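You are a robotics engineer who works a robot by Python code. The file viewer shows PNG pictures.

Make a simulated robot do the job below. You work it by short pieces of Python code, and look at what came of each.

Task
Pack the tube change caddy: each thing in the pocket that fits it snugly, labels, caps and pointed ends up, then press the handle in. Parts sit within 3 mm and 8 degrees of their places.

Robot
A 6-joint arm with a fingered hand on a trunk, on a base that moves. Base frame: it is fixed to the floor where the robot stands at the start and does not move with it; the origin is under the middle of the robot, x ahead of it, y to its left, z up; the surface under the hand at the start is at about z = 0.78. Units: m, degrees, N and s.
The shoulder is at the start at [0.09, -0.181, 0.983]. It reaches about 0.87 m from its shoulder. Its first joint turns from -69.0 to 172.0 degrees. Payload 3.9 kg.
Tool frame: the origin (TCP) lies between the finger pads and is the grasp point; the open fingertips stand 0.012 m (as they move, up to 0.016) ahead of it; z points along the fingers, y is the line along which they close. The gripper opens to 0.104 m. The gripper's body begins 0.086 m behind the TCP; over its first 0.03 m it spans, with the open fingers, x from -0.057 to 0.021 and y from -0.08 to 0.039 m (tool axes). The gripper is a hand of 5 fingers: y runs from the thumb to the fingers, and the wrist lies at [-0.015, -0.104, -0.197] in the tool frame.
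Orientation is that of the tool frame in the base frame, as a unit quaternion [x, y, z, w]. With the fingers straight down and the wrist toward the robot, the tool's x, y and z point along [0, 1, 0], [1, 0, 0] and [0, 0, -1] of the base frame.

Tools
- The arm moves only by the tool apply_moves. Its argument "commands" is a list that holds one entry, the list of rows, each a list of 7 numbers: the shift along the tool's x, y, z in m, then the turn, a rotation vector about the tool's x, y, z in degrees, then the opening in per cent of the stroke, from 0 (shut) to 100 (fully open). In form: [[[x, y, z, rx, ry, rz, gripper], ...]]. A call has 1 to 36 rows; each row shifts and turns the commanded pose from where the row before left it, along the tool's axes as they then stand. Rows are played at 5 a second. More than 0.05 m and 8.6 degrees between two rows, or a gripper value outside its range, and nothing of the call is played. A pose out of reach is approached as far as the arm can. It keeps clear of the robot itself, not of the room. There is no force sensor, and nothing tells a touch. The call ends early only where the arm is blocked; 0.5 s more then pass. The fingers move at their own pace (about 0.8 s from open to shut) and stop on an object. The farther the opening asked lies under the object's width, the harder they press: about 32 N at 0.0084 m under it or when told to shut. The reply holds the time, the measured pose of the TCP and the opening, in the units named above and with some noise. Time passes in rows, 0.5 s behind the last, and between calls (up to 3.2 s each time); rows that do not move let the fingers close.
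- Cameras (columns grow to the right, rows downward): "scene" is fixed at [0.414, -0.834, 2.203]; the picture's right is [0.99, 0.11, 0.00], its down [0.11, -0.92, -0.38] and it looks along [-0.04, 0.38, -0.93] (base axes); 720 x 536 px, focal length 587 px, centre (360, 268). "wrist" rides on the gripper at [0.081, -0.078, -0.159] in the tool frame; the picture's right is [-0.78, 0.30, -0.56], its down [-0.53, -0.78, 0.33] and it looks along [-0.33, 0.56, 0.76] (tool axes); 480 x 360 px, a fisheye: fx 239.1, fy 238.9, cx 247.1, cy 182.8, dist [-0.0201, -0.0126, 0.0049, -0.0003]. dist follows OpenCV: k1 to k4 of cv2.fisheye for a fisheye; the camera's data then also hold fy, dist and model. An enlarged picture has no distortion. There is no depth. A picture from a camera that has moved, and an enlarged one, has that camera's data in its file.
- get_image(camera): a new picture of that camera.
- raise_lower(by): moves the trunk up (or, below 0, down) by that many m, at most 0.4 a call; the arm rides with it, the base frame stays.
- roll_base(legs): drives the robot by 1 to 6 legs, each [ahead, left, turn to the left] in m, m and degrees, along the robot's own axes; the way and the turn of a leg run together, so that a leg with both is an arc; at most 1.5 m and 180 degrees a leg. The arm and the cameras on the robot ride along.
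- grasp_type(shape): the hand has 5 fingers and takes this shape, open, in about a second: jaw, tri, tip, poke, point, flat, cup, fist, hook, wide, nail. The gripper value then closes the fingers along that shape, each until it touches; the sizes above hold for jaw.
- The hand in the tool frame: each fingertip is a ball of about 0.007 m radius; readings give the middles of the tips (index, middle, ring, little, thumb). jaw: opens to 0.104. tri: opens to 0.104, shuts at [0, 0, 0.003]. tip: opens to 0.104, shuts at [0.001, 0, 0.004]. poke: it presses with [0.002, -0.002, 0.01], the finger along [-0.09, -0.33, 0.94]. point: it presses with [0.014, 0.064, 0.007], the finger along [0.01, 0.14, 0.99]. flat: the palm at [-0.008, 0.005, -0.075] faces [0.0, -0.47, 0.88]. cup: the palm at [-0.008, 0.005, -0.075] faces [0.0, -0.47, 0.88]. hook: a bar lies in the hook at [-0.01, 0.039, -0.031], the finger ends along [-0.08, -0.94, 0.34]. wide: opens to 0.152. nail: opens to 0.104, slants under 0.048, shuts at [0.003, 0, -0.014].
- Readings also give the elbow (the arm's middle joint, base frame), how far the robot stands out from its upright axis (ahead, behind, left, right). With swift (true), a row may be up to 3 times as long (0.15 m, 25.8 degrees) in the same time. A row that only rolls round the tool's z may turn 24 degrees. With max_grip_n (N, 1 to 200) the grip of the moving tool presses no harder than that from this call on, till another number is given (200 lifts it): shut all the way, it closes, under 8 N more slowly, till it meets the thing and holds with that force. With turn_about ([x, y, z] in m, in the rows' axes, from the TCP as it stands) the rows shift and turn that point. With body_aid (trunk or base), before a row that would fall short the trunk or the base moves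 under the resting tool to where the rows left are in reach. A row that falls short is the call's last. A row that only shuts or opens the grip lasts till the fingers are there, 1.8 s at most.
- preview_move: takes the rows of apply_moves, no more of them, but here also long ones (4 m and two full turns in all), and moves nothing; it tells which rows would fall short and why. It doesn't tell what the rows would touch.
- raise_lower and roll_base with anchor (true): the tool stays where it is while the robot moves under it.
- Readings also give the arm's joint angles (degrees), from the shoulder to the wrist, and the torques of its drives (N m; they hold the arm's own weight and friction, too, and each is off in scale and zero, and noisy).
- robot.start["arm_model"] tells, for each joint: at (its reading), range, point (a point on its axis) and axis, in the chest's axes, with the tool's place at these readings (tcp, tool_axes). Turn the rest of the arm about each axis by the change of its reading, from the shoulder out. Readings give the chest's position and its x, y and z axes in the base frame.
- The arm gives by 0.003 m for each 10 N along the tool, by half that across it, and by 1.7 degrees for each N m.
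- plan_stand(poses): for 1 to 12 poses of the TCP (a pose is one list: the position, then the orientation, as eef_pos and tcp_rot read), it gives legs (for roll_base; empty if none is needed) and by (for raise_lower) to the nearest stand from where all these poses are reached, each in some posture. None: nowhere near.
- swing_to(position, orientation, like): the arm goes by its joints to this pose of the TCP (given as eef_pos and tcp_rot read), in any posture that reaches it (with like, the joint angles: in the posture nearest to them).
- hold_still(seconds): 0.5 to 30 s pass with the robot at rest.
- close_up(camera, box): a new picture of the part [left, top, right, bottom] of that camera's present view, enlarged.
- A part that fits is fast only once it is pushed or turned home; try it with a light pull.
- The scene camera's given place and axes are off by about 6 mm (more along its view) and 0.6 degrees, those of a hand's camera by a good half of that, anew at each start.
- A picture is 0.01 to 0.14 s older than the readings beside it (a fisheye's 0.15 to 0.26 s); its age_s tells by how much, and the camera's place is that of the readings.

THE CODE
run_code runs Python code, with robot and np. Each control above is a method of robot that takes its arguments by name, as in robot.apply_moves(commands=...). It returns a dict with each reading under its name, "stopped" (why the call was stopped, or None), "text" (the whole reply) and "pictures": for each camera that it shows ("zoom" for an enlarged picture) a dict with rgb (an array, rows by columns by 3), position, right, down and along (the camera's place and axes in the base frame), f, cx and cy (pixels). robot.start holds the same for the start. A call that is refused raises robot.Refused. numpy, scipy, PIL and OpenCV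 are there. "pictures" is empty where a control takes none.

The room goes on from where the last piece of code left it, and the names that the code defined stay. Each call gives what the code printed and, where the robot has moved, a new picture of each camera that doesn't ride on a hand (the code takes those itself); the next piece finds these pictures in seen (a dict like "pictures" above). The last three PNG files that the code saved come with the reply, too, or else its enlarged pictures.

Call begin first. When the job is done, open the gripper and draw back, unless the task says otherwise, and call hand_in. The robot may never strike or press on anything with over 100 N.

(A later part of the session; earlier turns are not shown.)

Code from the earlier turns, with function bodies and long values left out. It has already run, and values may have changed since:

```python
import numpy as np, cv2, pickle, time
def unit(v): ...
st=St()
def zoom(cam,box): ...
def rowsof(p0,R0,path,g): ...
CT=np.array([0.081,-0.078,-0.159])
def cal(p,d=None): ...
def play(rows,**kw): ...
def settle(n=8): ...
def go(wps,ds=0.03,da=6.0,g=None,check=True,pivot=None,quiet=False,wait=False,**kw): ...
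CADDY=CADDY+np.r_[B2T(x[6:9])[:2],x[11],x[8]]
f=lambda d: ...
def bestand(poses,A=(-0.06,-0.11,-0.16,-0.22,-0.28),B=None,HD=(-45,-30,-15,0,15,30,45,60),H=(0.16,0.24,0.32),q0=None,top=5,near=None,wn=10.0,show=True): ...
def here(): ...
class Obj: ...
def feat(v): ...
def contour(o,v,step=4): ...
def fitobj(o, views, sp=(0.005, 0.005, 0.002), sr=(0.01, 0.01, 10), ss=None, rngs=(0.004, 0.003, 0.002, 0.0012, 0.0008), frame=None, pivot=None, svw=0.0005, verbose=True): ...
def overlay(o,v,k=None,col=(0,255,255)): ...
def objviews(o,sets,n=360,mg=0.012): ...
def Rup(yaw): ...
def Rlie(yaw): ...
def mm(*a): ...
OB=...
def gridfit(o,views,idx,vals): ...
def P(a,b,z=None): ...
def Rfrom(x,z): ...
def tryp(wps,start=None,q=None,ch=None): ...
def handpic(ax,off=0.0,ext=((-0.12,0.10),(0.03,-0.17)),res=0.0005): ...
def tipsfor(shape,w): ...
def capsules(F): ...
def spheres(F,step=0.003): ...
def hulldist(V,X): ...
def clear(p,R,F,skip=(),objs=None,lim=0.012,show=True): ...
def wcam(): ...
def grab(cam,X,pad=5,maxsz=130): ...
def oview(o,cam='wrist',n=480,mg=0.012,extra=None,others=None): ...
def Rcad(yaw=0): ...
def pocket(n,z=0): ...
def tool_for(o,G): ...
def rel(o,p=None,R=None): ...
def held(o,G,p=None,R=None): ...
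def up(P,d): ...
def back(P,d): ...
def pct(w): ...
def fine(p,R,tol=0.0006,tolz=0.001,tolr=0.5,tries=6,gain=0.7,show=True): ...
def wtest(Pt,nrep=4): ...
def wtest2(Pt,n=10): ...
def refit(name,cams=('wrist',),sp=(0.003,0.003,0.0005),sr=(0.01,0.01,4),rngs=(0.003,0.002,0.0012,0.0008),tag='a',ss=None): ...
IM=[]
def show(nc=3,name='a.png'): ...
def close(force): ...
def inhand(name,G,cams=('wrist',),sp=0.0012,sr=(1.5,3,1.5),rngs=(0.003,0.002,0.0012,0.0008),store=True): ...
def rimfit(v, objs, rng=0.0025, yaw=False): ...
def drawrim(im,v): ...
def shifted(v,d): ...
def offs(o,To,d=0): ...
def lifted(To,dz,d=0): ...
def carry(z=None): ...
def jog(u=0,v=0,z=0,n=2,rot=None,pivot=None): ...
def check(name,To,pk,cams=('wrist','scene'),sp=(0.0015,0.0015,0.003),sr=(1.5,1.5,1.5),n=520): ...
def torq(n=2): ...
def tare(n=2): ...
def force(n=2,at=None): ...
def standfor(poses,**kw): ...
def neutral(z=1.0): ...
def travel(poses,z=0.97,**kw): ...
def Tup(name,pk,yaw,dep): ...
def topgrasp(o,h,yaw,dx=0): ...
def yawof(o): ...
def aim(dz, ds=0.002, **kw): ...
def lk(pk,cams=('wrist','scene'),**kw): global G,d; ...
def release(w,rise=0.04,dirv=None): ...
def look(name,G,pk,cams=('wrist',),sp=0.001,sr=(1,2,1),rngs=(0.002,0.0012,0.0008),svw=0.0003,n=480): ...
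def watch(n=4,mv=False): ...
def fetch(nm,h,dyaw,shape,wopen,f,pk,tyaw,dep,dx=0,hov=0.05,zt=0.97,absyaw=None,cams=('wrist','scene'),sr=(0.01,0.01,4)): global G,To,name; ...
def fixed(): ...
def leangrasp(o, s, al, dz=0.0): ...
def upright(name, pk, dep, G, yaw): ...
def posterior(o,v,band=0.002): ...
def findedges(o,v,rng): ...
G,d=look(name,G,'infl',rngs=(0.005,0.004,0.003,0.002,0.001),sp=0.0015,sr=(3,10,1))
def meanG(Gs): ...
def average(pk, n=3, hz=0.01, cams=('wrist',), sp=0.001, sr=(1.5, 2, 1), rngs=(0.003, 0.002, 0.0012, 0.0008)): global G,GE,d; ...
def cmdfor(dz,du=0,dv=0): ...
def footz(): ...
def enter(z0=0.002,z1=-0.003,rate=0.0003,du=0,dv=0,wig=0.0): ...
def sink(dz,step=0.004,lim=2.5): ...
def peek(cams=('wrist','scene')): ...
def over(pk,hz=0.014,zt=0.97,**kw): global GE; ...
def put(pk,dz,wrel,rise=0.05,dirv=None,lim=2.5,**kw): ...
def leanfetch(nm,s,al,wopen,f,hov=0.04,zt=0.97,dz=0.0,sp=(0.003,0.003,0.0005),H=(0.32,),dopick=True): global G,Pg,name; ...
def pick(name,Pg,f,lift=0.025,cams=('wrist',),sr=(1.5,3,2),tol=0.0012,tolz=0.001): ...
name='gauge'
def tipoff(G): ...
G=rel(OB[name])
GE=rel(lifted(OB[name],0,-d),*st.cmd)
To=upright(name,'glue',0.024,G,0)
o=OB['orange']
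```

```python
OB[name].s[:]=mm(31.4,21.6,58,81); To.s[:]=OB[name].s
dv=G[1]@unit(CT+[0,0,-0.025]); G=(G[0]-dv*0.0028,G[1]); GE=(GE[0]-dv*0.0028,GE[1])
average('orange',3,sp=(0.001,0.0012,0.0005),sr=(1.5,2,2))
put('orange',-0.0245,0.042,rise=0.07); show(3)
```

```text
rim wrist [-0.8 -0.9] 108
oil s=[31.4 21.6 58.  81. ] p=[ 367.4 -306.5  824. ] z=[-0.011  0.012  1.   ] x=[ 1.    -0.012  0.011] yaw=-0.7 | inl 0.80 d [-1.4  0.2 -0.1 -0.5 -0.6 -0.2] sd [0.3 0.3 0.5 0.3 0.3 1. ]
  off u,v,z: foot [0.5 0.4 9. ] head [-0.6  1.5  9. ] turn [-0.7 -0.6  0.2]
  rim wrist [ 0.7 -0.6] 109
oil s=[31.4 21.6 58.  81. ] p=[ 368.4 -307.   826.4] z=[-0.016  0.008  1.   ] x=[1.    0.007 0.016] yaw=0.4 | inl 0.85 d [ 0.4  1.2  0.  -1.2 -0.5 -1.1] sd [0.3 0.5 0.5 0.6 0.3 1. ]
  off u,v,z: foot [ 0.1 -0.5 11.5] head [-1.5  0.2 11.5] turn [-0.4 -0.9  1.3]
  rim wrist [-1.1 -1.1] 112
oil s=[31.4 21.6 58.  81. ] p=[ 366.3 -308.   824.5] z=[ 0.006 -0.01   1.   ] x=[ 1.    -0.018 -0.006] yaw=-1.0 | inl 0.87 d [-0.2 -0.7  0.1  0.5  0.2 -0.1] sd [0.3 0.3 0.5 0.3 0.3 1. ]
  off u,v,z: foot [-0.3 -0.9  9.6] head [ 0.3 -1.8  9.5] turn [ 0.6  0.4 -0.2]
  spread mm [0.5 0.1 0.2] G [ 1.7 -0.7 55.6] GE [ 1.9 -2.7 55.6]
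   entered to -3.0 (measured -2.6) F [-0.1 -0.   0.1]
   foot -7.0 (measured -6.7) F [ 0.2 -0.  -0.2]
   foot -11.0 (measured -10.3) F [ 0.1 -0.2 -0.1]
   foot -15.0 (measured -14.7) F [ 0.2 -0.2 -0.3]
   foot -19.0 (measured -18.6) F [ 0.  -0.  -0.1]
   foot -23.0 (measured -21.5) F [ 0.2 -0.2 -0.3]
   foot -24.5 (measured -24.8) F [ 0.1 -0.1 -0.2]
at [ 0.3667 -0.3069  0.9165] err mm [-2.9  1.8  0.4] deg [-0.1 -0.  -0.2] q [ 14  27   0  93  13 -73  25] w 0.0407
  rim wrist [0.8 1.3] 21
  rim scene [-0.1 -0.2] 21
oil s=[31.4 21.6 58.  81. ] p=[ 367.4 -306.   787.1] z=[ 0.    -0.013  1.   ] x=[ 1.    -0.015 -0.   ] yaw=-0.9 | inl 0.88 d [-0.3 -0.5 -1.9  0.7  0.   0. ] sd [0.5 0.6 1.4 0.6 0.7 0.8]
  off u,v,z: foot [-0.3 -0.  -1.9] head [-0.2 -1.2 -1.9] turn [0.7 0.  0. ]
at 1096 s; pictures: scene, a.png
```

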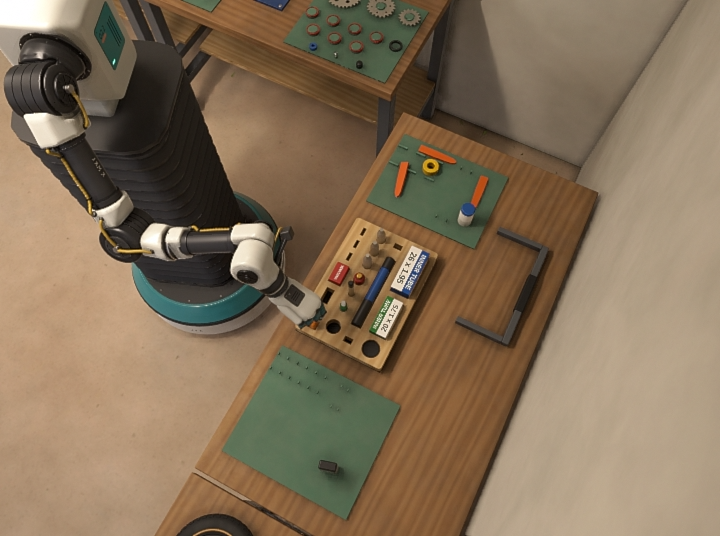

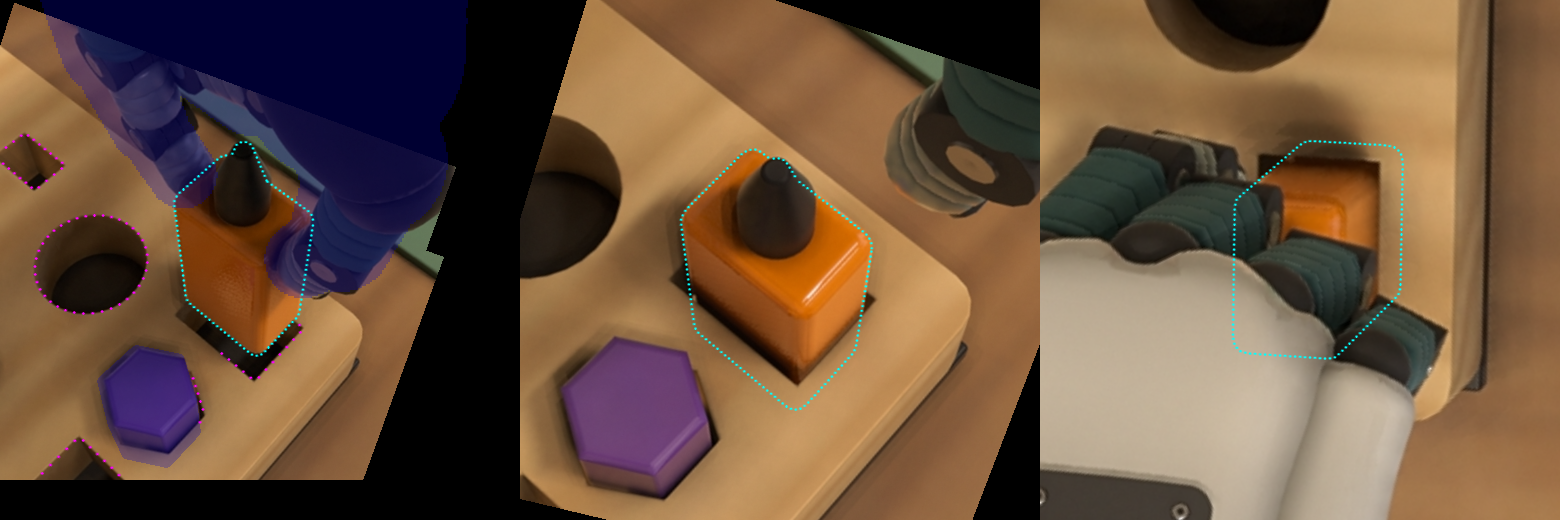

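```python
o=OB['multi']; o.p[2]=0.786; res={}
for dy in (-90,90):
    Pg=topgrasp(o,0.061,yawof(o)+dy); r=bestand([(np.r_[Pg[0][:2],0.99],Pg[1]),Pg],near=here(),H=(0.32,),A=(-0.07,-0.11,-0.15,-0.2,-0.25),HD=range(-60,91,10),top=2); res[dy]=r[0][1] if r else -9
dy=max(res,key=res.get); print(dy)
fetch('multi',0.061,dy,'tri',0.032,10,'multi',-dy,0.026,cams=('wrist',),zt=1.0,hov=0.06)
over('multi',zt=1.0); average('multi',4,sp=(0.001,0.0012,0.0005),sr=(1.5,2,2)); show(3)
```

```text
(-0.07, -0.21, 20.0, 0.32) 15.1 [ 32.  30.  70. -11. -98.  77.] [ 31.  24.  47. -16. -76.  86.]
(-0.11, -0.27, 30.0, 0.32) 13.6 [  29.   36.   70.   -5. -101.   85.] [ 29.  29.  46. -12. -79.  92.]
(-0.07, -0.69, 50.0, 0.32) 24.2 [ 27.  43.  82.  73. -91. -54.] [ 28.  33.  60.  65. -80. -73.]
(-0.07, -0.51, 40.0, 0.32) 19.3 [ 22.  53.  80.  85. -93. -68.] [ 26.  40.  56.  72. -87. -87.]
90
  clear: []
  clear: [(8.5, 'glue', 'mid2'), (10.6, 'gauge', 'ix1')]
(-0.07, -0.69, 50.0, 0.32) 23.5 [ 27.  44.  83.  73. -91. -53.] [ 28.  33.  60.  65. -80. -73.]
base [-0.07  -0.691 50.3  ] trunk 0.316 tcp [ 0.5828 -0.5706  1.0007]
at [ 0.5589 -0.5865  0.9072] err mm [-1.4 -0.6 -3.1] deg [-0.  -0.   0.1] q [ 23  39   0  76  69 -85 -62] w 0.0337
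rbox s=[39.5 19.6 72.2  4.1] p=[ 559.8 -586.1  785.9] z=[0. 0. 1.] x=[0.966 0.258 0.   ] yaw=15.0 | inl 0.81 d [-0.5 -0.3 -0.1  0.   0.  -0. ] sd [0.1 0.2 0.4 0.  0.  0.4]
at [ 0.5609 -0.5864  0.8497] err mm [ 1.1 -0.3 -0.5] deg [-0.  -0.   0.1] q [ 25  35   0  65  66 -80 -70] w 0.0337
  closed w 0.0165 tips [[0.0084, 0.013, 0.0034], [-0.0091, 0.0141, 0.0032], [0.0002, -0.0172, 0.0011]]
rbox s=[39.5 19.6 72.2  4.1] p=[ 561.4 -587.4  810.4] z=[-0.01   0.001  1.   ] x=[0.965 0.261 0.009] yaw=15.1 | inl 1.00 d [-1.1 -1.6  0.2  0.3 -0.6 -0.1] sd [0.5 0.6 1.  0.4 0.4 0.6]
(-0.25, -0.45, 50.0, 0.32) 25.5 [ 34.   3.  81. -24. -89.  45.] [ 28.   3.  61. -28. -66.  57.]
base [-0.256 -0.441 49.9  ] trunk 0.316 tcp [ 0.3738 -0.342   0.9954]
at [ 0.3696 -0.228   0.8981] err mm [-0.5 -3.1  0.1] deg [0.  0.2 0.1] q [ 28   4   0  72 -25 -75  51] w 0.0166
  rim wrist [-0.9  0.8] 49
rbox s=[39.5 19.6 72.2  4.1] p=[ 368.  -224.7  823.7] z=[-0.004 -0.022  1.   ] x=[ 0.013 -1.    -0.022] yaw=-89.2 | inl 0.74 d [-1.4 -2.2  0.1 -0.4  1.3 -1.5] sd [0.6 0.7 0.5 0.7 0.8 0.8]
  off u,v,z: foot [-0.1 -0.5  8.7] head [-0.4 -2.4  8.7] turn [ 1.2 -0.2  1.6]
  rim wrist [0.4 0. ] 33
rbox s=[39.5 19.6 72.2  4.1] p=[ 364.9 -219.5  824.5] z=[ 0.043 -0.032  0.999] x=[-0.016 -0.999 -0.031] yaw=-90.9 | inl 0.68 d [ 2.5  0.6  0.1  2.4  1.5 -0.1] sd [0.6 0.7 0.5 0.8 0.7 0.8]
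  off u,v,z: foot [-4.6  5.4  9.6] head [-0.6  2.6  9.4] turn [1.8 2.5 0. ]
  rim wrist [ 0.2 -0.6] 39
rbox s=[39.5 19.6 72.2  4.1] p=[ 371.3 -226.3  825.6] z=[-0.029  0.011  1.   ] x=[ 0.002 -1.     0.011] yaw=-89.9 | inl 0.72 d [-0.5  0.9 -0.1 -1.7 -0.6 -1. ] sd [0.6 0.5 0.5 0.5 0.6 1.1]
  off u,v,z: foot [ 2.1 -0.7 10.7] head [-0.5  0.3 10.6] turn [-0.6 -1.7  1. ]
  rim wrist [ 0.5 -1.2] 28
rbox s=[39.5 19.6 72.2  4.1] p=[ 371.5 -226.7  827.1] z=[-0.027  0.006  1.   ] x=[-0.014 -1.     0.006] yaw=-90.8 | inl 0.74 d [-0.3  0.9 -0.1 -1.5 -0.5 -0.3] sd [0.6 0.6 0.5 0.6 0.6 1.2]
  off u,v,z: foot [ 2.1 -0.5 12.1] head [-0.3  0.1 12.1] turn [-0.3 -1.6  0.1]
  spread mm [1.9 2.1 0.8] G [-0.5  2.4 64.1] GE [-0.3  2.1 65.9]
at 1140 s; pictures: scene, a.png
```

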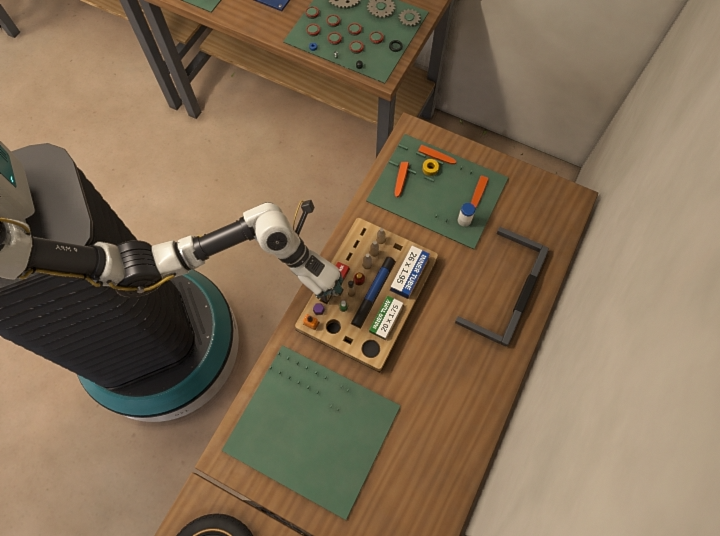

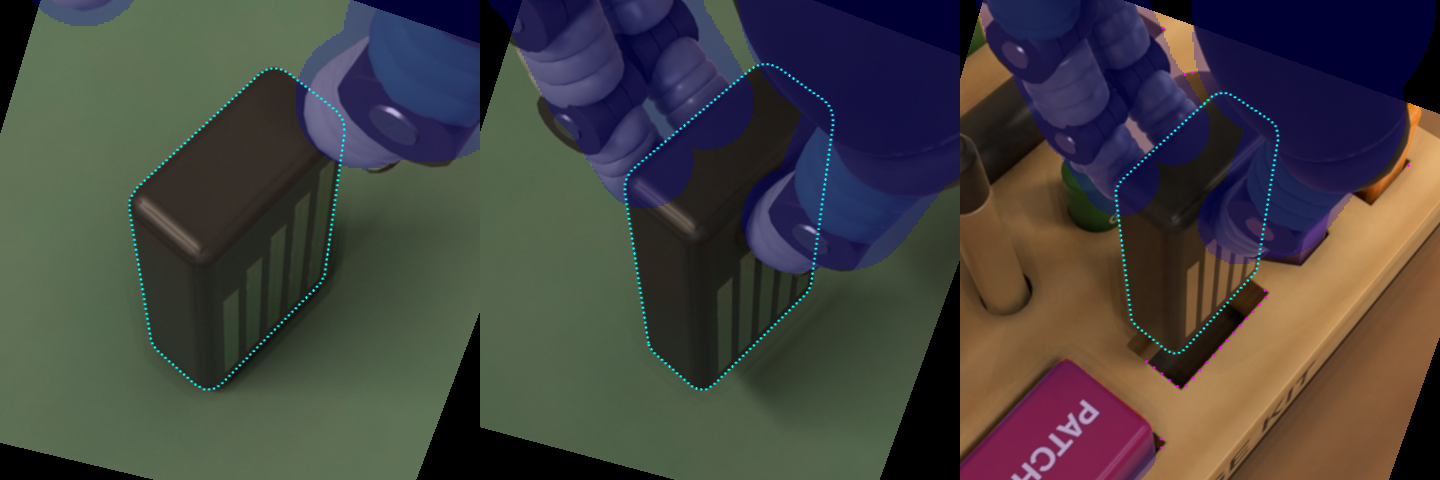

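```python
def fromlast():
    global G,GE
    G=rel(OB[name]); GE=rel(lifted(OB[name],0,-d),*st.cmd)
fromlast(); average('multi',4,hz=0.012,sp=(0.001,0.0012,0.0005),sr=(1,1,1),rngs=(0.002,0.0012,0.0008))
F=enter(); peek(('wrist',)); show(3)
```

```text
rim wrist [-1.4  0.5] 49
rbox s=[39.5 19.6 72.2  4.1] p=[ 366.9 -224.6  827.5] z=[ 0.007 -0.002  1.   ] x=[-0.019 -1.    -0.001] yaw=-91.1 | inl 0.82 d [ 0.1 -1.2  0.1  0.4  0.4  0.5] sd [0.5 0.6 0.5 0.6 0.6 0.8]
  off u,v,z: foot [-0.7 -0.1 12.6] head [-0.  -0.2 12.6] turn [ 0.1  0.4 -0.2]
  rim wrist [ 1.1 -0.8] 23
rbox s=[39.5 19.6 72.2  4.1] p=[ 369.5 -225.   829.2] z=[-0.004  0.001  1.   ] x=[-0.022 -1.     0.001] yaw=-91.2 | inl 0.85 d [ 0.2  1.9 -0.1 -0.4 -0.3  0.2] sd [0.5 0.5 0.5 0.5 0.6 0.7]
  off u,v,z: foot [-0.6  0.8 14.2] head [-1.   0.9 14.2] turn [-0.  -0.2 -0.4]
  rim wrist [-0.8  0.3] 51
rbox s=[39.5 19.6 72.2  4.1] p=[ 368.9 -225.   826.5] z=[ 0.008 -0.003  1.   ] x=[-0.017 -1.    -0.003] yaw=-90.9 | inl 0.90 d [ 0.2 -0.6  0.1  0.4  0.1  0.2] sd [0.4 0.4 0.5 0.4 0.5 0.6]
  off u,v,z: foot [ 0.7 -0.3 11.5] head [ 1.4 -0.6 11.5] turn [ 0.2  0.4 -0.1]
  rim wrist [ 1.5 -0.2] 30
rbox s=[39.5 19.6 72.2  4.1] p=[ 370.  -224.7  828.4] z=[-0.002  0.002  1.   ] x=[-0.019 -1.     0.002] yaw=-91.1 | inl 0.91 d [-0.5  0.7 -0.1 -0.3 -0.2  0.3] sd [0.4 0.4 0.5 0.4 0.5 0.7]
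  off u,v,z: foot [-0.5  0.5 13.4] head [-0.7  0.7 13.4] turn [-0.1 -0.1 -0.2]
  spread mm [0.4 0.4 0.3] G [-0.6  1.9 64.1] GE [-0.2  2.3 64.7]
   entered to -3.0 (measured -3.0) F [-0.1  0.2  0.2]
at 1153 s; pictures: scene, a.png
```

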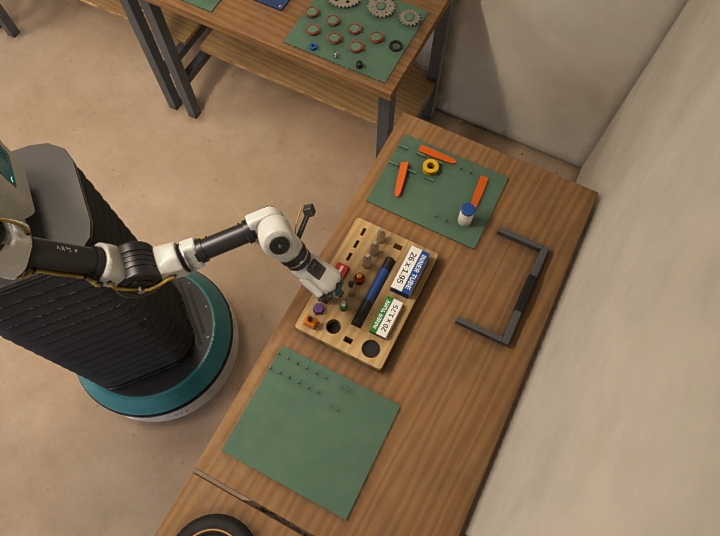

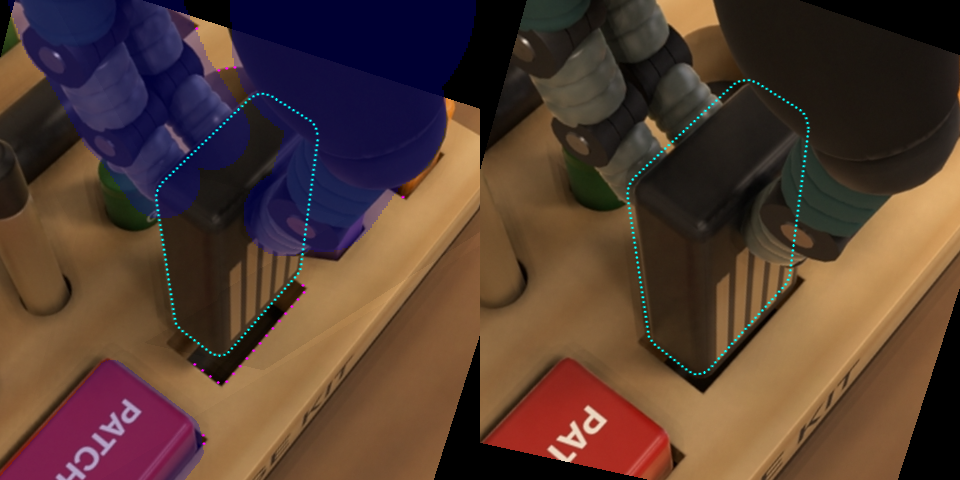

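```python
def finish(pk,dz,wrel,rise=0.06,dirv=None,lim=2.5):
    if sink(dz,lim=lim): release(wrel,rise,dirv); check(name,To,pk); return True
    print('blocked'); peek(); return False
finish('multi',-0.025,0.029,0.06); show(3)
```

```text
foot -7.0 (measured -7.2) F [ 0.6  0.  -0.3]
   foot -11.0 (measured -13.4) F [-0.   0.  -0.1]
   foot -15.0 (measured -15.4) F [0.3 0.  0.1]
   foot -19.0 (measured -20.6) F [ 0.2  0.3 -0. ]
   foot -23.0 (measured -22.9) F [ 0.7  0.4 -0.1]
   foot -25.0 (measured -27.4) F [ 0.1  0.1 -0. ]
at [ 0.3709 -0.2241  0.913 ] err mm [-0.3  0.8 -1.6] deg [0.3 0.1 0. ] q [ 30   3   0  72 -26 -79  51] w 0.0281
  rim wrist [-1.1 -0.1] 59
  rim scene [-0.2 -0.4] 9
rbox s=[39.5 19.6 72.2  4.1] p=[ 368.7 -224.5  788.5] z=[-0.007 -0.003  1.   ] x=[-0.028 -1.    -0.004] yaw=-91.6 | inl 0.76 d [-0.5  0.4 -0.4  0.2 -0.4 -0.7] sd [0.7 0.8 1.6 1.1 1.  0.6]
  off u,v,z: foot [-0.3  0.5 -0.4] head [-0.9  0.2 -0.4] turn [ 0.2 -0.4 -0.7]
at 1172 s; pictures: scene, a.png
```

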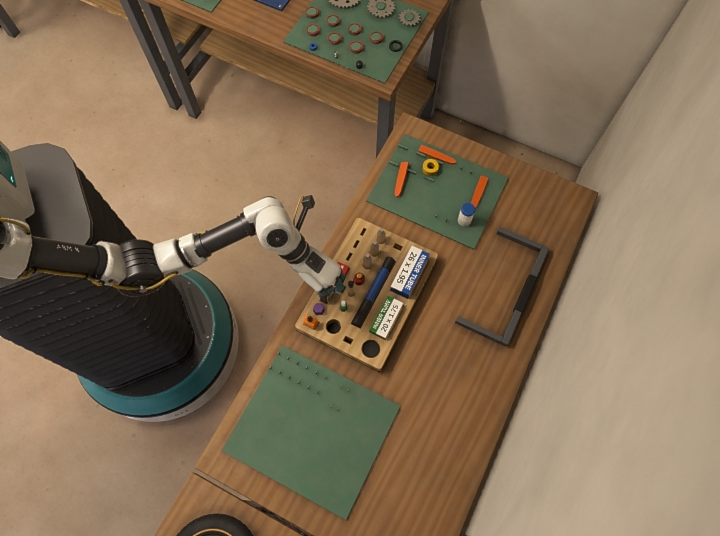

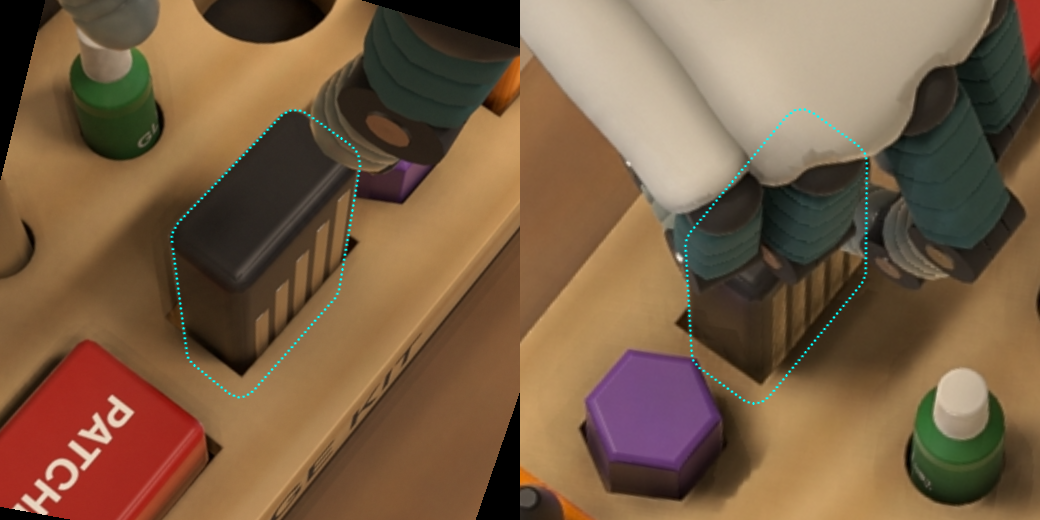

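```python
o=OB['jar']; o.R=Rup(0); o.s[:]=mm(36,53,36,68); T=Obj(o.kind,o.s,pocket('jar',-0.026),Rcad(0))
for y in range(-90,91,15): print(y,clear(*topgrasp(T,0.048,y),tipsfor('tri',0.045),skip=['jar','caddy'],show=False,lim=0.02)[:3])
o=OB['tape']
for y in range(-45,46,15): print('tape',y,clear(*topgrasp(o,0.0135,y),tipsfor('tri',0.055),skip=['tape','matA','table'],show=False)[:3])
```

```text
-90 [(1.6, 'glue', 'th2'), (14.1, 'orange', 'lit1')]
-75 [(5.2, 'glue', 'th2'), (18.3, 'orange', 'lit2')]
-60 [(13.5, 'glue', 'th2'), (18.4, 'hex', 'th3'), (18.6, 'multi', 'th2')]
-45 [(12.8, 'hex', 'th3'), (16.0, 'multi', 'th2')]
-30 [(8.7, 'hex', 'th3'), (17.4, 'orange', 'th3'), (18.8, 'multi', 'th2')]
-15 [(7.9, 'hex', 'th3'), (9.5, 'orange', 'th3')]
0 [(1.9, 'orange', 'th3'), (12.0, 'hex', 'th3'), (16.9, 'pump', 'ix3')]
15 [(-1.8, 'orange', 'th3'), (14.2, 'pump', 'ix3'), (18.6, 'hex', 'th3')]
30 [(1.2, 'orange', 'th3'), (15.6, 'pump', 'ix3')]
45 [(6.3, 'orange', 'th3'), (13.4, 'glue', 'ix3'), (14.5, 'pump', 'mid3')]
60 [(5.2, 'glue', 'ix2'), (13.3, 'orange', 'th3'), (14.9, 'pump', 'mid3')]
75 [(1.0, 'glue', 'ix2'), (18.8, 'pump', 'mid3')]
90 [(0.1, 'glue', 'mid2')]
tape -45 [(0.3, 'rib460_216', 'mid3'), (4.8, 'rib403_279', 'th3'), (8.6, 'L1', 'th3')]
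tape -30 [(0.7, 'rib460_216', 'mid3'), (8.1, 'rib403_279', 'th3')]
tape -15 [(6.3, 'rib460_216', 'mid3')]
tape 0 []
tape 15 [(8.6, 'rib460_279', 'ix3')]
tape 30 [(2.0, 'rib460_279', 'ix3'), (5.8, 'rib403_216', 'th3'), (9.2, 'L1', 'ix3')]
tape 45 [(0.3, 'rib460_279', 'ix3'), (3.6, 'rib403_216', 'th3'), (4.0, 'L1', 'ix3')]
at 1172 s; pictures: none, as the robot has not moved
```

```python
fetch('jar',0.048,0,'tri',0.048,10,'jar',0,0.026,absyaw=10,sr=(0.01,0.01,0.01),cams=('wrist','scene'),zt=0.99,hov=0.06)
To=upright(name,'jar',0.026,G,-40)
over('jar',zt=0.99); average('jar',4,hz=0.012,sp=(0.001,0.0012,0.0005),sr=(1,1.5,1)); show(4)
```

```text
clear: []
  clear: [(-0.9, 'orange', 'th3')]
(-0.07, -0.09, 70.0, 0.32) 28.5 [ 11.  43.  95.  12. -86.  60.] [ 10.  30.  72.  -1. -63.  60.]
base [-0.071 -0.097 69.4  ] trunk 0.316 tcp [0.45   0.3204 0.9884]
at [0.5964 0.137  0.8961] err mm [ 0.3 -0.6 -0.8] deg [ 0.1  0.2 -0.1] q [ 10  34   0  85   3 -75  59] w 0.0463
cyl2 s=[36. 53. 36. 68.] p=[595.9 138.2 785.4] z=[0. 0. 1.] x=[1. 0. 0.] yaw=0.0 | inl 0.97 d [-0.2  0.6 -0.2  0.   0.   0. ] sd [0.2 0.1 0.3 0.  0.  0. ]
at [0.5949 0.1385 0.8372] err mm [-1.   0.4  0.5] deg [ 0.1  0.2 -0.1] q [ 11  30   0  74  -2 -65  59] w 0.0463
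  closed w 0.0278 tips [[0.0092, 0.0197, 0.0049], [-0.0094, 0.0202, 0.0036], [-0.0002, -0.0242, 0.0034]]
cyl2 s=[36. 53. 36. 68.] p=[594.4 137.9 808.5] z=[ 0.008 -0.004  1.   ] x=[ 1.    -0.    -0.008] yaw=-0.0 | inl 0.94 d [-0.3 -1.7  1.4  0.4  0.3  0. ] sd [0.4 0.5 0.7 0.5 0.5 1.9]
(-0.2, 0.09, 20.0, 0.32) 29.5 [ 15.  43.  88.  11. -84.  57.] [ 15.  31.  66.  -1. -61.  58.]
base [-0.192  0.089 21.   ] trunk 0.316 tcp [ 0.4204 -0.2492  0.9912]
at [ 0.4221 -0.2877  0.887 ] err mm [ 1.   2.  -0.1] deg [-0.  -0.1  0.1] q [ 10  37   0  80   5 -72  61] w 0.0281
  rim wrist [0.1 0.5] 48
cyl2 s=[36. 53. 36. 68.] p=[ 420.6 -288.1  826.3] z=[ 0.002 -0.009  1.   ] x=[ 0.633 -0.774 -0.008] yaw=-50.7 | inl 1.00 d [ 0.5  0.7 -0.1  0.4  0.4 -0.1] sd [0.4 0.4 0.5 0.5 0.4 1. ]
  off u,v,z: foot [ 0.5  1.2 11.4] head [ 0.7  0.4 11.4] turn [0.5 0.1 0.1]
  rim wrist [0.8 0.1] 49
cyl2 s=[36. 53. 36. 68.] p=[ 420.5 -289.4  829.7] z=[ 0.    -0.015  1.   ] x=[ 0.632 -0.775 -0.012] yaw=-50.8 | inl 1.00 d [ 0.6  0.8 -0.2  0.6  0.5 -0. ] sd [0.4 0.4 0.5 0.5 0.4 1. ]
  off u,v,z: foot [-0.3  0.3 14.7] head [-0.3 -1.  14.7] turn [0.9 0.  0. ]
  rim wrist [1.1 0.5] 50
cyl2 s=[36. 53. 36. 68.] p=[ 421.2 -289.5  828.1] z=[ 0.003 -0.001  1.   ] x=[ 0.632 -0.775 -0.003] yaw=-50.8 | inl 0.93 d [ 0.8 -0.3  0.1  0.1  0.1 -0. ] sd [0.4 0.5 0.5 0.6 0.6 1. ]
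  off u,v,z: foot [ 0.2 -0.2 13.1] head [ 0.4 -0.2 13.1] turn [0.  0.2 0.1]
  rim wrist [-0.1 -0.5] 42
cyl2 s=[36. 53. 36. 68.] p=[ 420.3 -290.5  828.7] z=[0.009 0.004 1.   ] x=[ 0.632 -0.775 -0.003] yaw=-50.8 | inl 1.00 d [-1.2  0.  -0.2  0.1 -0.4  0. ] sd [0.4 0.5 0.5 0.6 0.5 1. ]
  off u,v,z: foot [ 0.4 -0.2 13.7] head [ 1.2  0.1 13.7] turn [-0.2  0.5  0. ]
  spread mm [0.1 0.3 0.6] G [-0.2  0.  53. ] GE [ 0.4  0.1 52.8]
at 1210 s; pictures: scene, a.png
```

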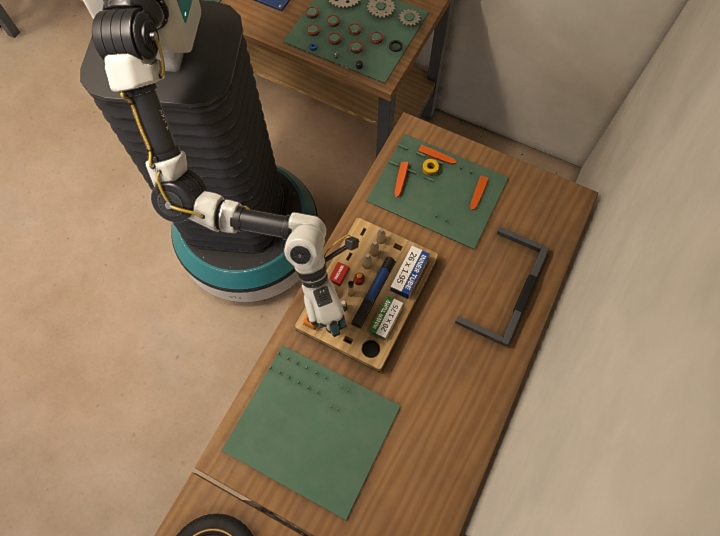

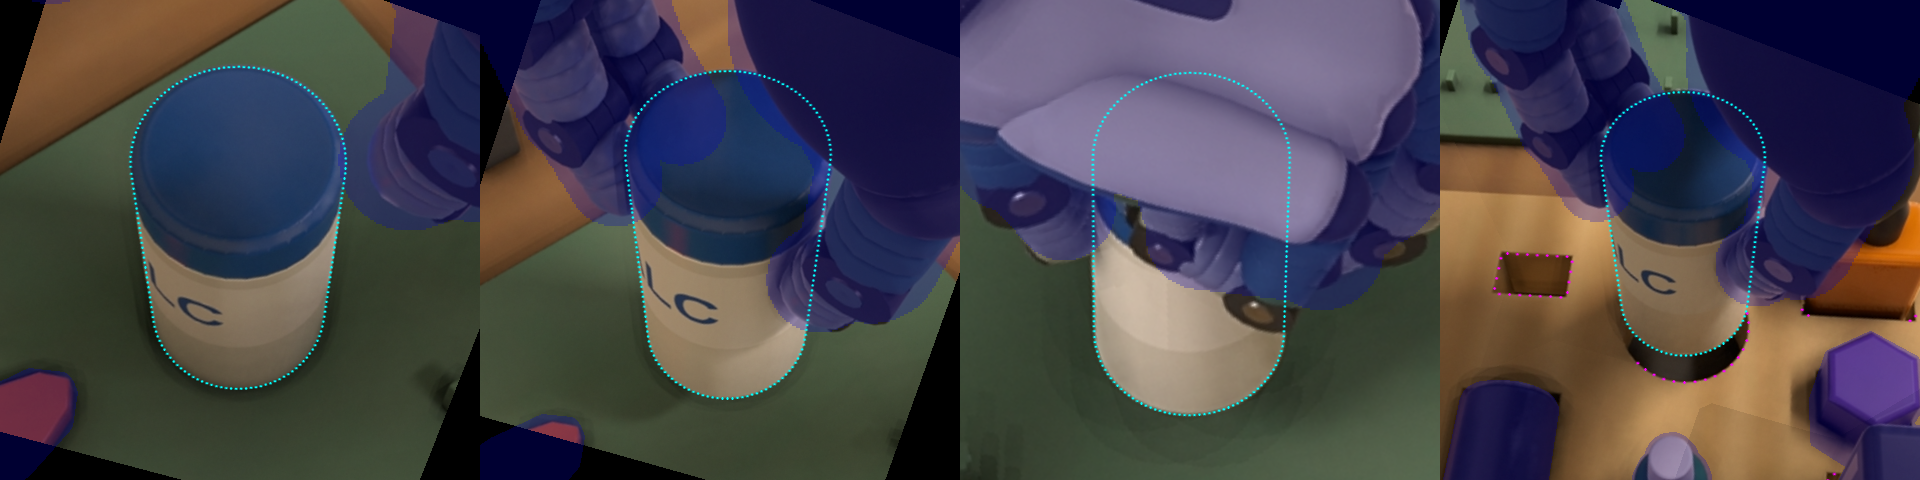

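```python
put('jar',-0.025,0.046,rise=0.07); show(3)
```

```text
entered to -3.0 (measured -3.3) F [-0.1  0.1  0.2]
   foot -7.0 (measured -7.1) F [ 0.1 -0.2 -0.1]
   foot -11.0 (measured -12.2) F [-0.2  0.1 -0. ]
   foot -15.0 (measured -14.1) F [ 0.2 -0.3 -0.2]
   foot -19.0 (measured -19.4) F [ 0.3 -0.3 -0.2]
   foot -23.0 (measured -22.9) F [ 0.5 -0.4 -0.5]
   foot -25.0 (measured -25.4) F [ 0.3 -0.2 -0.4]
at [ 0.4222 -0.2902  0.9124] err mm [ 1.9 -0.2 -0.3] deg [ 0.  -0.1  0.1] q [  9  40   0  84   6 -75  61] w 0.0459
  rim wrist [ 0.4 -0.9] 13
  rim scene [-0.5 -0.3] 29
cyl2 s=[36. 53. 36. 68.] p=[ 420.4 -289.6  788.8] z=[-0.009 -0.006  1.   ] x=[ 0.632 -0.775  0.001] yaw=-50.8 | inl 0.89 d [ 0.1  0.  -0.1  0.4 -0.5 -0. ] sd [0.3 0.7 1.2 1.4 0.5 1.5]
  off u,v,z: foot [ 0.4  0.3 -0.1] head [-0.4 -0.3 -0.1] turn [ 0.4 -0.5 -0. ]
at 1233 s; pictures: scene, a.png
```

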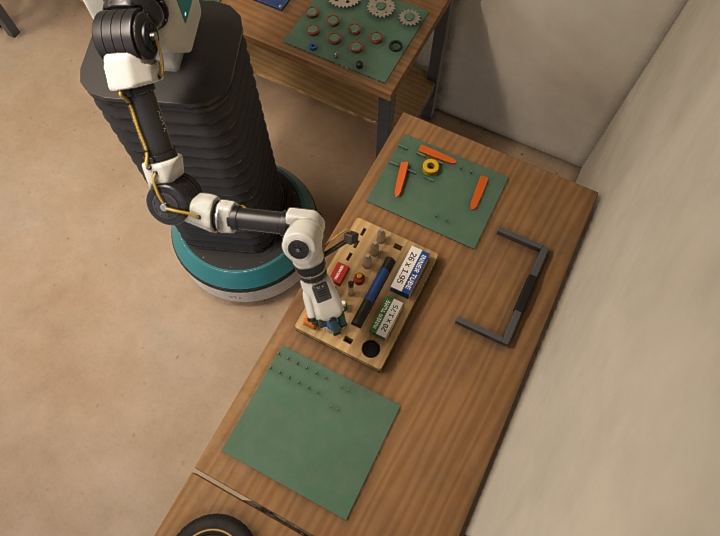

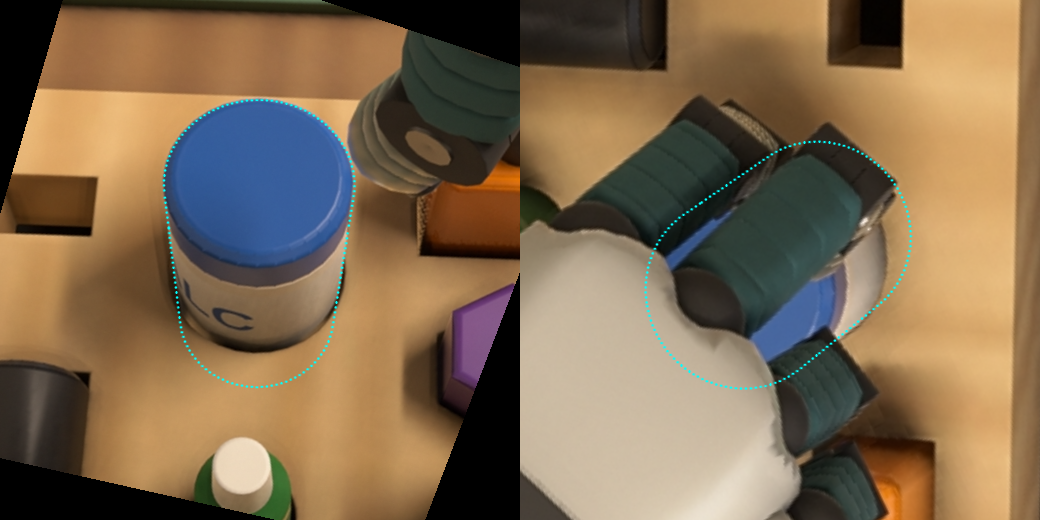

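```python
OB['tape'].R=Rup(0); OB['tape'].s[:]=mm(44.3,19)
fetch('tape',0.0145,0,'tri',0.056,7,'tape',0,0.010,absyaw=0,sr=(0.01,0.01,0.01),cams=('wrist','scene'),zt=0.98,hov=0.05)
To=upright(name,'tape',0.010,G,0)
over('tape',zt=0.98); average('tape',4,hz=0.012,sp=(0.001,0.0012,0.0005),sr=(1.5,1.5,1)); show(2)
```

```text
clear: [(7.3, 'matA', 'ix3'), (10.3, 'table', 'ix3')]
  clear: [(-2.9, 'caddy', 'ix3')]
(-0.2, 0.09, 50.0, 0.32) 23.9 [ 27.  14.  86. -14. -88.  44.] [ 23.  10.  58. -21. -57.  56.]
base [-0.203  0.096 49.1  ] trunk 0.316 tcp [0.5201 0.0518 0.9817]
at [0.4491 0.2453 0.8539] err mm [ 0.3 -0.6  0.4] deg [-0.3  0.2 -0.4] q [ 22  11   0  71 -18 -69  50] w 0.0545
cyl s=[44.3 19. ] p=[448.5 246.2 785.9] z=[0. 0. 1.] x=[1. 0. 0.] yaw=0.0 | inl 1.00 d [-0.3  0.3  0.2  0.   0.   0. ] sd [0.1 0.1 0.3 0.  0.  0. ]
at [0.4482 0.2458 0.804 ] err mm [-0.3 -0.4  0.3] deg [-0.3  0.2 -0.4] q [ 23  10   0  60 -21 -59  54] w 0.0545
  closed w 0.0379 tips [[0.0079, 0.0246, 0.0046], [-0.0089, 0.025, 0.0041], [0.0, -0.028, 0.0027]]
cyl s=[44.3 19. ] p=[448.6 245.  808.2] z=[0.001 0.015 1.   ] x=[ 1.    -0.001 -0.001] yaw=-0.1 | inl 0.93 d [-0.6 -1.4  1.6  0.  -0.8  0.1] sd [0.4 0.4 0.6 1.1 1.4 1.8]
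(-0.15, -0.09, 30.0, 0.32) 28.3 [ 13.  44.  92.  25. -73.  33.] [ 14.  30.  68.  15. -50.  26.]
base [-0.145 -0.091 30.   ] trunk 0.316 tcp [ 0.517  -0.1652  0.9802]
at [ 0.5281 -0.2992  0.8503] err mm [-0.1  0.1 -3.3] deg [ 0.2 -0.  -0.2] q [ 11  33   0  77  16 -56  29] w 0.0372
  rim wrist [1.8 1. ] 19
cyl s=[44.3 19. ] p=[ 529.9 -299.4  826.5] z=[-0.016  0.002  1.   ] x=[ 1.    -0.014  0.016] yaw=-0.8 | inl 1.00 d [ 0.1  2.8 -0.3 -0.9 -0.2 -0. ] sd [0.3 0.3 0.5 1.3 1.1 1. ]
  off u,v,z: foot [ 1.1 -0.9 11.6] head [ 0.1 -0.8 11.6] turn [-0.1 -0.9 -0.2]
  rim wrist [-1.2 -0. ] 32
cyl s=[44.3 19. ] p=[ 525.7 -298.6  829. ] z=[0.015 0.007 1.   ] x=[ 1.    -0.006 -0.015] yaw=-0.3 | inl 1.00 d [-1.  -3.   0.1  0.7 -0.4  0.1] sd [0.3 0.3 0.5 1.2 1.1 1. ]
  off u,v,z: foot [-0.1  1.  14.1] head [ 0.9  1.4 14.1] turn [-0.4  0.8  0.2]
  rim wrist [-0.3  1.4] 30
cyl s=[44.3 19. ] p=[ 526.  -298.   827.1] z=[ 0.014 -0.022  1.   ] x=[ 1.    -0.006 -0.014] yaw=-0.3 | inl 1.00 d [ 2.5 -1.6  0.4  0.7  1.2  0. ] sd [0.2 0.3 0.4 1.2 1.  1. ]
  off u,v,z: foot [-0.7  0.2 12.1] head [ 0.2 -1.3 12.1] turn [1.3 0.8 0.2]
  rim wrist [-0.6 -0.7] 31
cyl s=[44.3 19. ] p=[ 526.5 -300.2  828.4] z=[0.002 0.009 1.   ] x=[ 1.    -0.016 -0.002] yaw=-0.9 | inl 1.00 d [-2.4 -0.  -0.2 -0.  -0.6  0. ] sd [0.3 0.3 0.5 1.3 1.2 1. ]
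  off u,v,z: foot [ 0.1  0.  13.5] head [ 0.2  0.6 13.5] turn [-0.5  0.1 -0.3]
  spread mm [0.4 0.3 0.2] G [ 0.4  0.3 19.5] GE [ 0.4  0.5 19.8]
at 1268 s; pictures: scene, a.png
```

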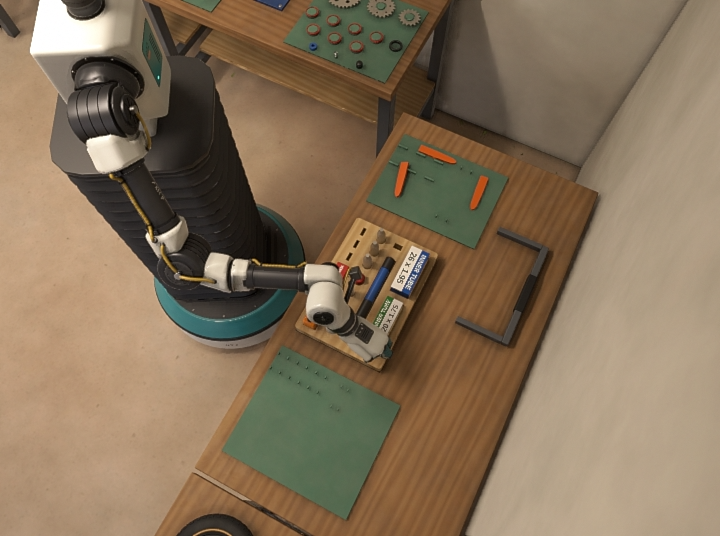

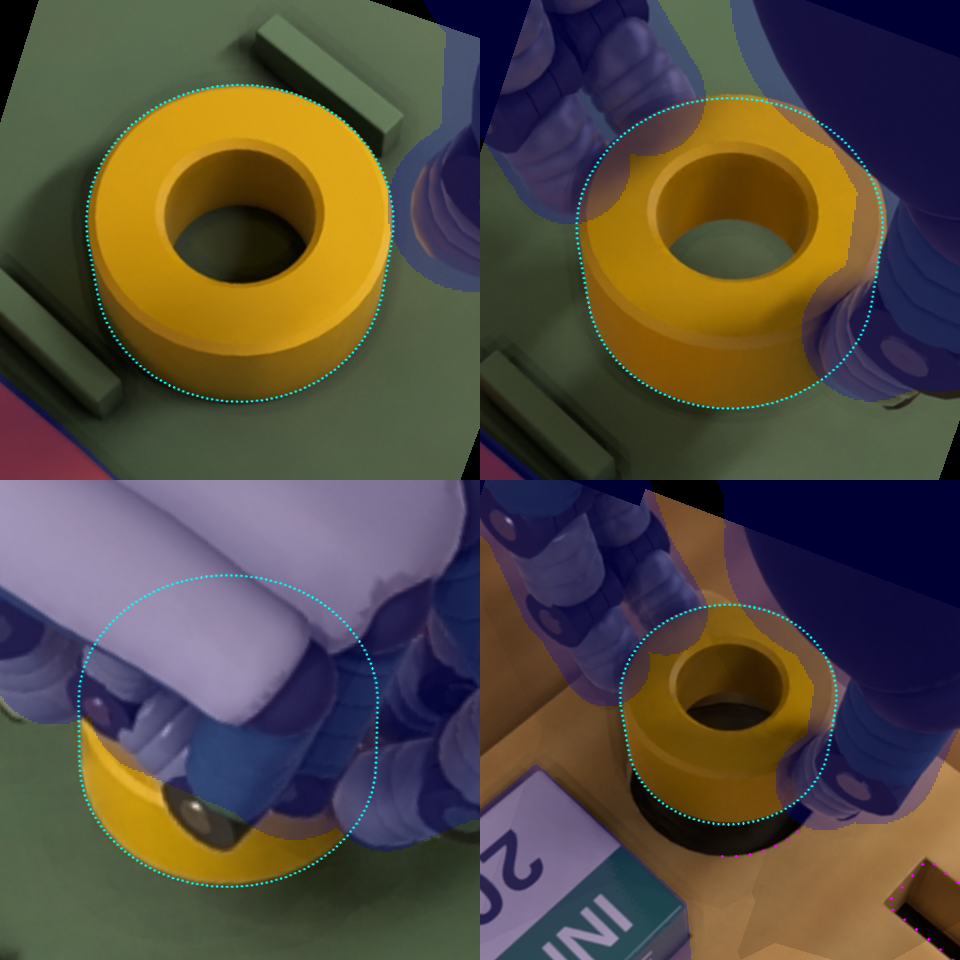

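```python
put('tape',-0.0065,0.054,rise=0.05); show(3)
```

```text
entered to -3.0 (measured -2.1) F [-0.1  0.5  2.6]
blocked
at 1275 s; pictures: scene, a.png
```

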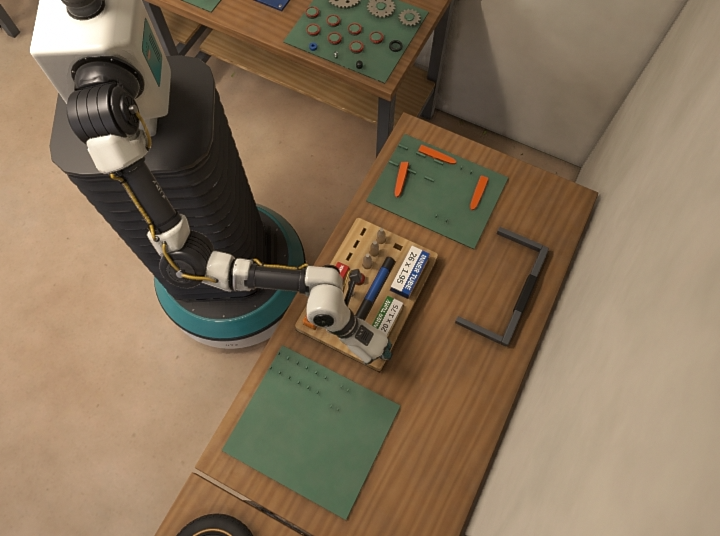

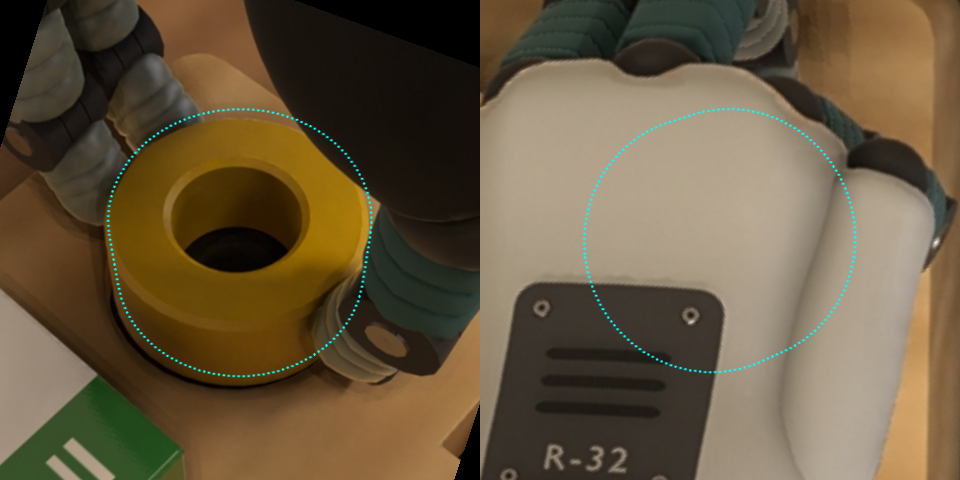

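```python
go(cmdfor(0.002),ds=0.002,check=False,quiet=True)
F=enter(dv=1.0,z1=-0.0035); peek(('wrist',)); show()
```

```text
entered to -3.5 (measured -1.9) F [-0.7 -0.5  2.8]
at 1283 s; pictures: scene, a.png
```

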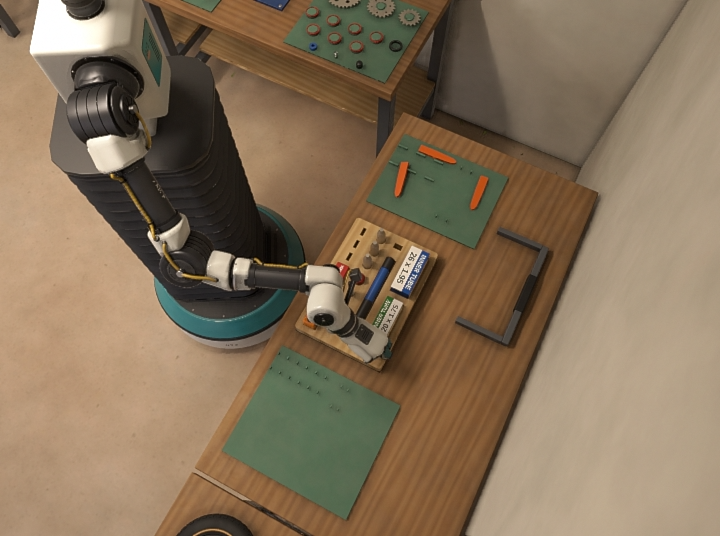

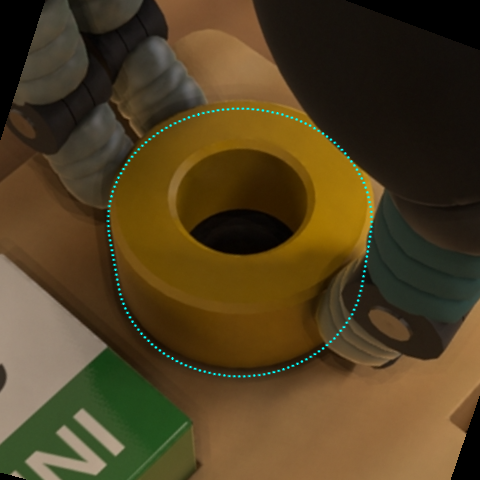

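```python
def wiggle(z,r,du=0,dv=0,n=14,turns=2):
    path=[cmdfor(z,du+r*np.cos(t),dv+r*np.sin(t)) for t in np.pi/2+np.arange(n)*2*np.pi*turns/n]+[cmdfor(z,du,dv)]
    play(rowsof(*st.cmd,path,st.grip)); settle(); F=force(2); print('wiggle',z,r,F,(held(OB[name],GE).p[2]-CADDY[3])*1000); return F
wiggle(-0.003,1.3,0,0.4); peek(('wrist',))
z=cal(zoom('wrist',[170,200,270,300])); IM.append(z['rgb']); show()
```

```text
wiggle -0.003 1.3 [-0.2 -0.3  0.1] -3.00591589743604
at 1288 s; pictures: scene, a.png
```

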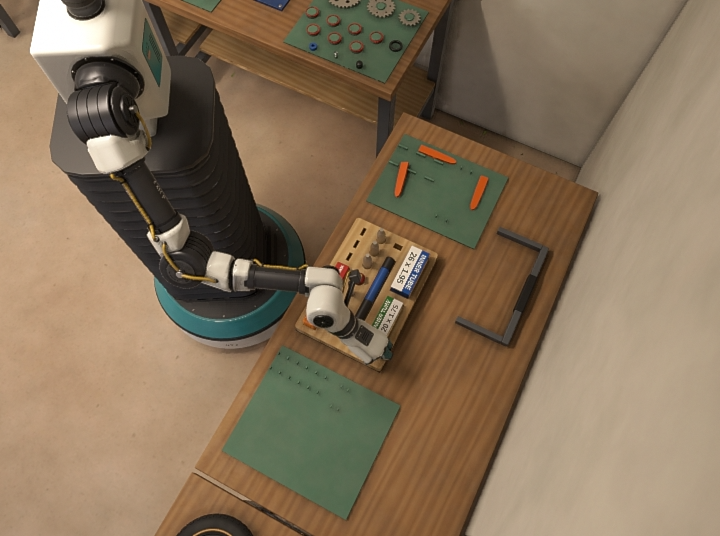

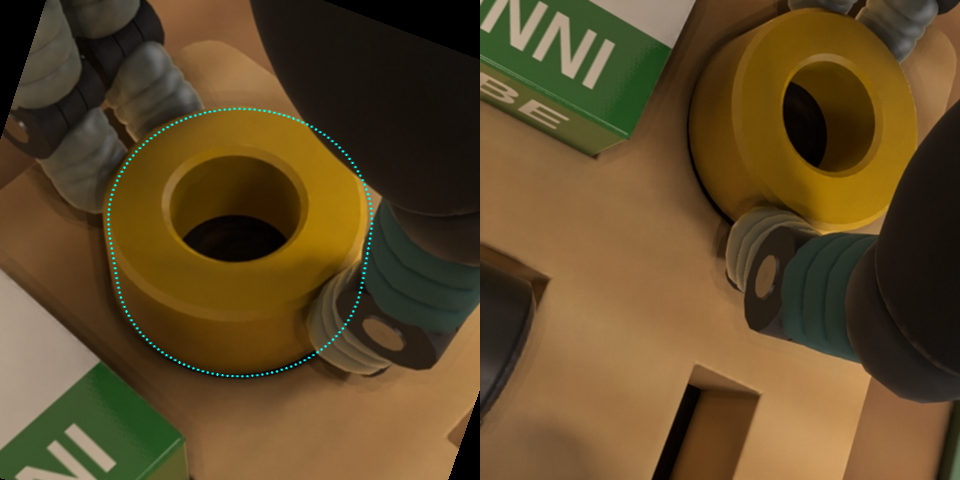

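```python
print(sink(-0.006,step=0.0015)); release(0.054,0.05); check(name,To,'tape'); show(3)
```

```text
foot -4.5 (measured -4.7) F [-0.1  0.1  0. ]
   foot -6.0 (measured -5.8) F [-0.1 -0.3  0.2]
True
at [ 0.5265 -0.2972  0.8778] err mm [-0.9  1.4 -0.9] deg [ 0.3 -0.   0.2] q [ 10  35   0  82  18 -61  30] w 0.0543
  rim wrist [0.3 1. ] 10
  rim scene [0. 0.] 0
cyl s=[44.3 19. ] p=[ 527.  -299.3  806.2] z=[ 0.005 -0.004  1.   ] x=[ 1.    -0.01  -0.005] yaw=-0.6 | inl 0.98 d [ 0.1  0.2  1.3  0.2  0.3 -0. ] sd [0.6 0.6 1.3 1.3 1.3 1.4]
  off u,v,z: foot [0.1 0.2 1.3] head [ 0.4 -0.   1.3] turn [ 0.2  0.3 -0. ]
at 1295 s; pictures: scene, a.png
```

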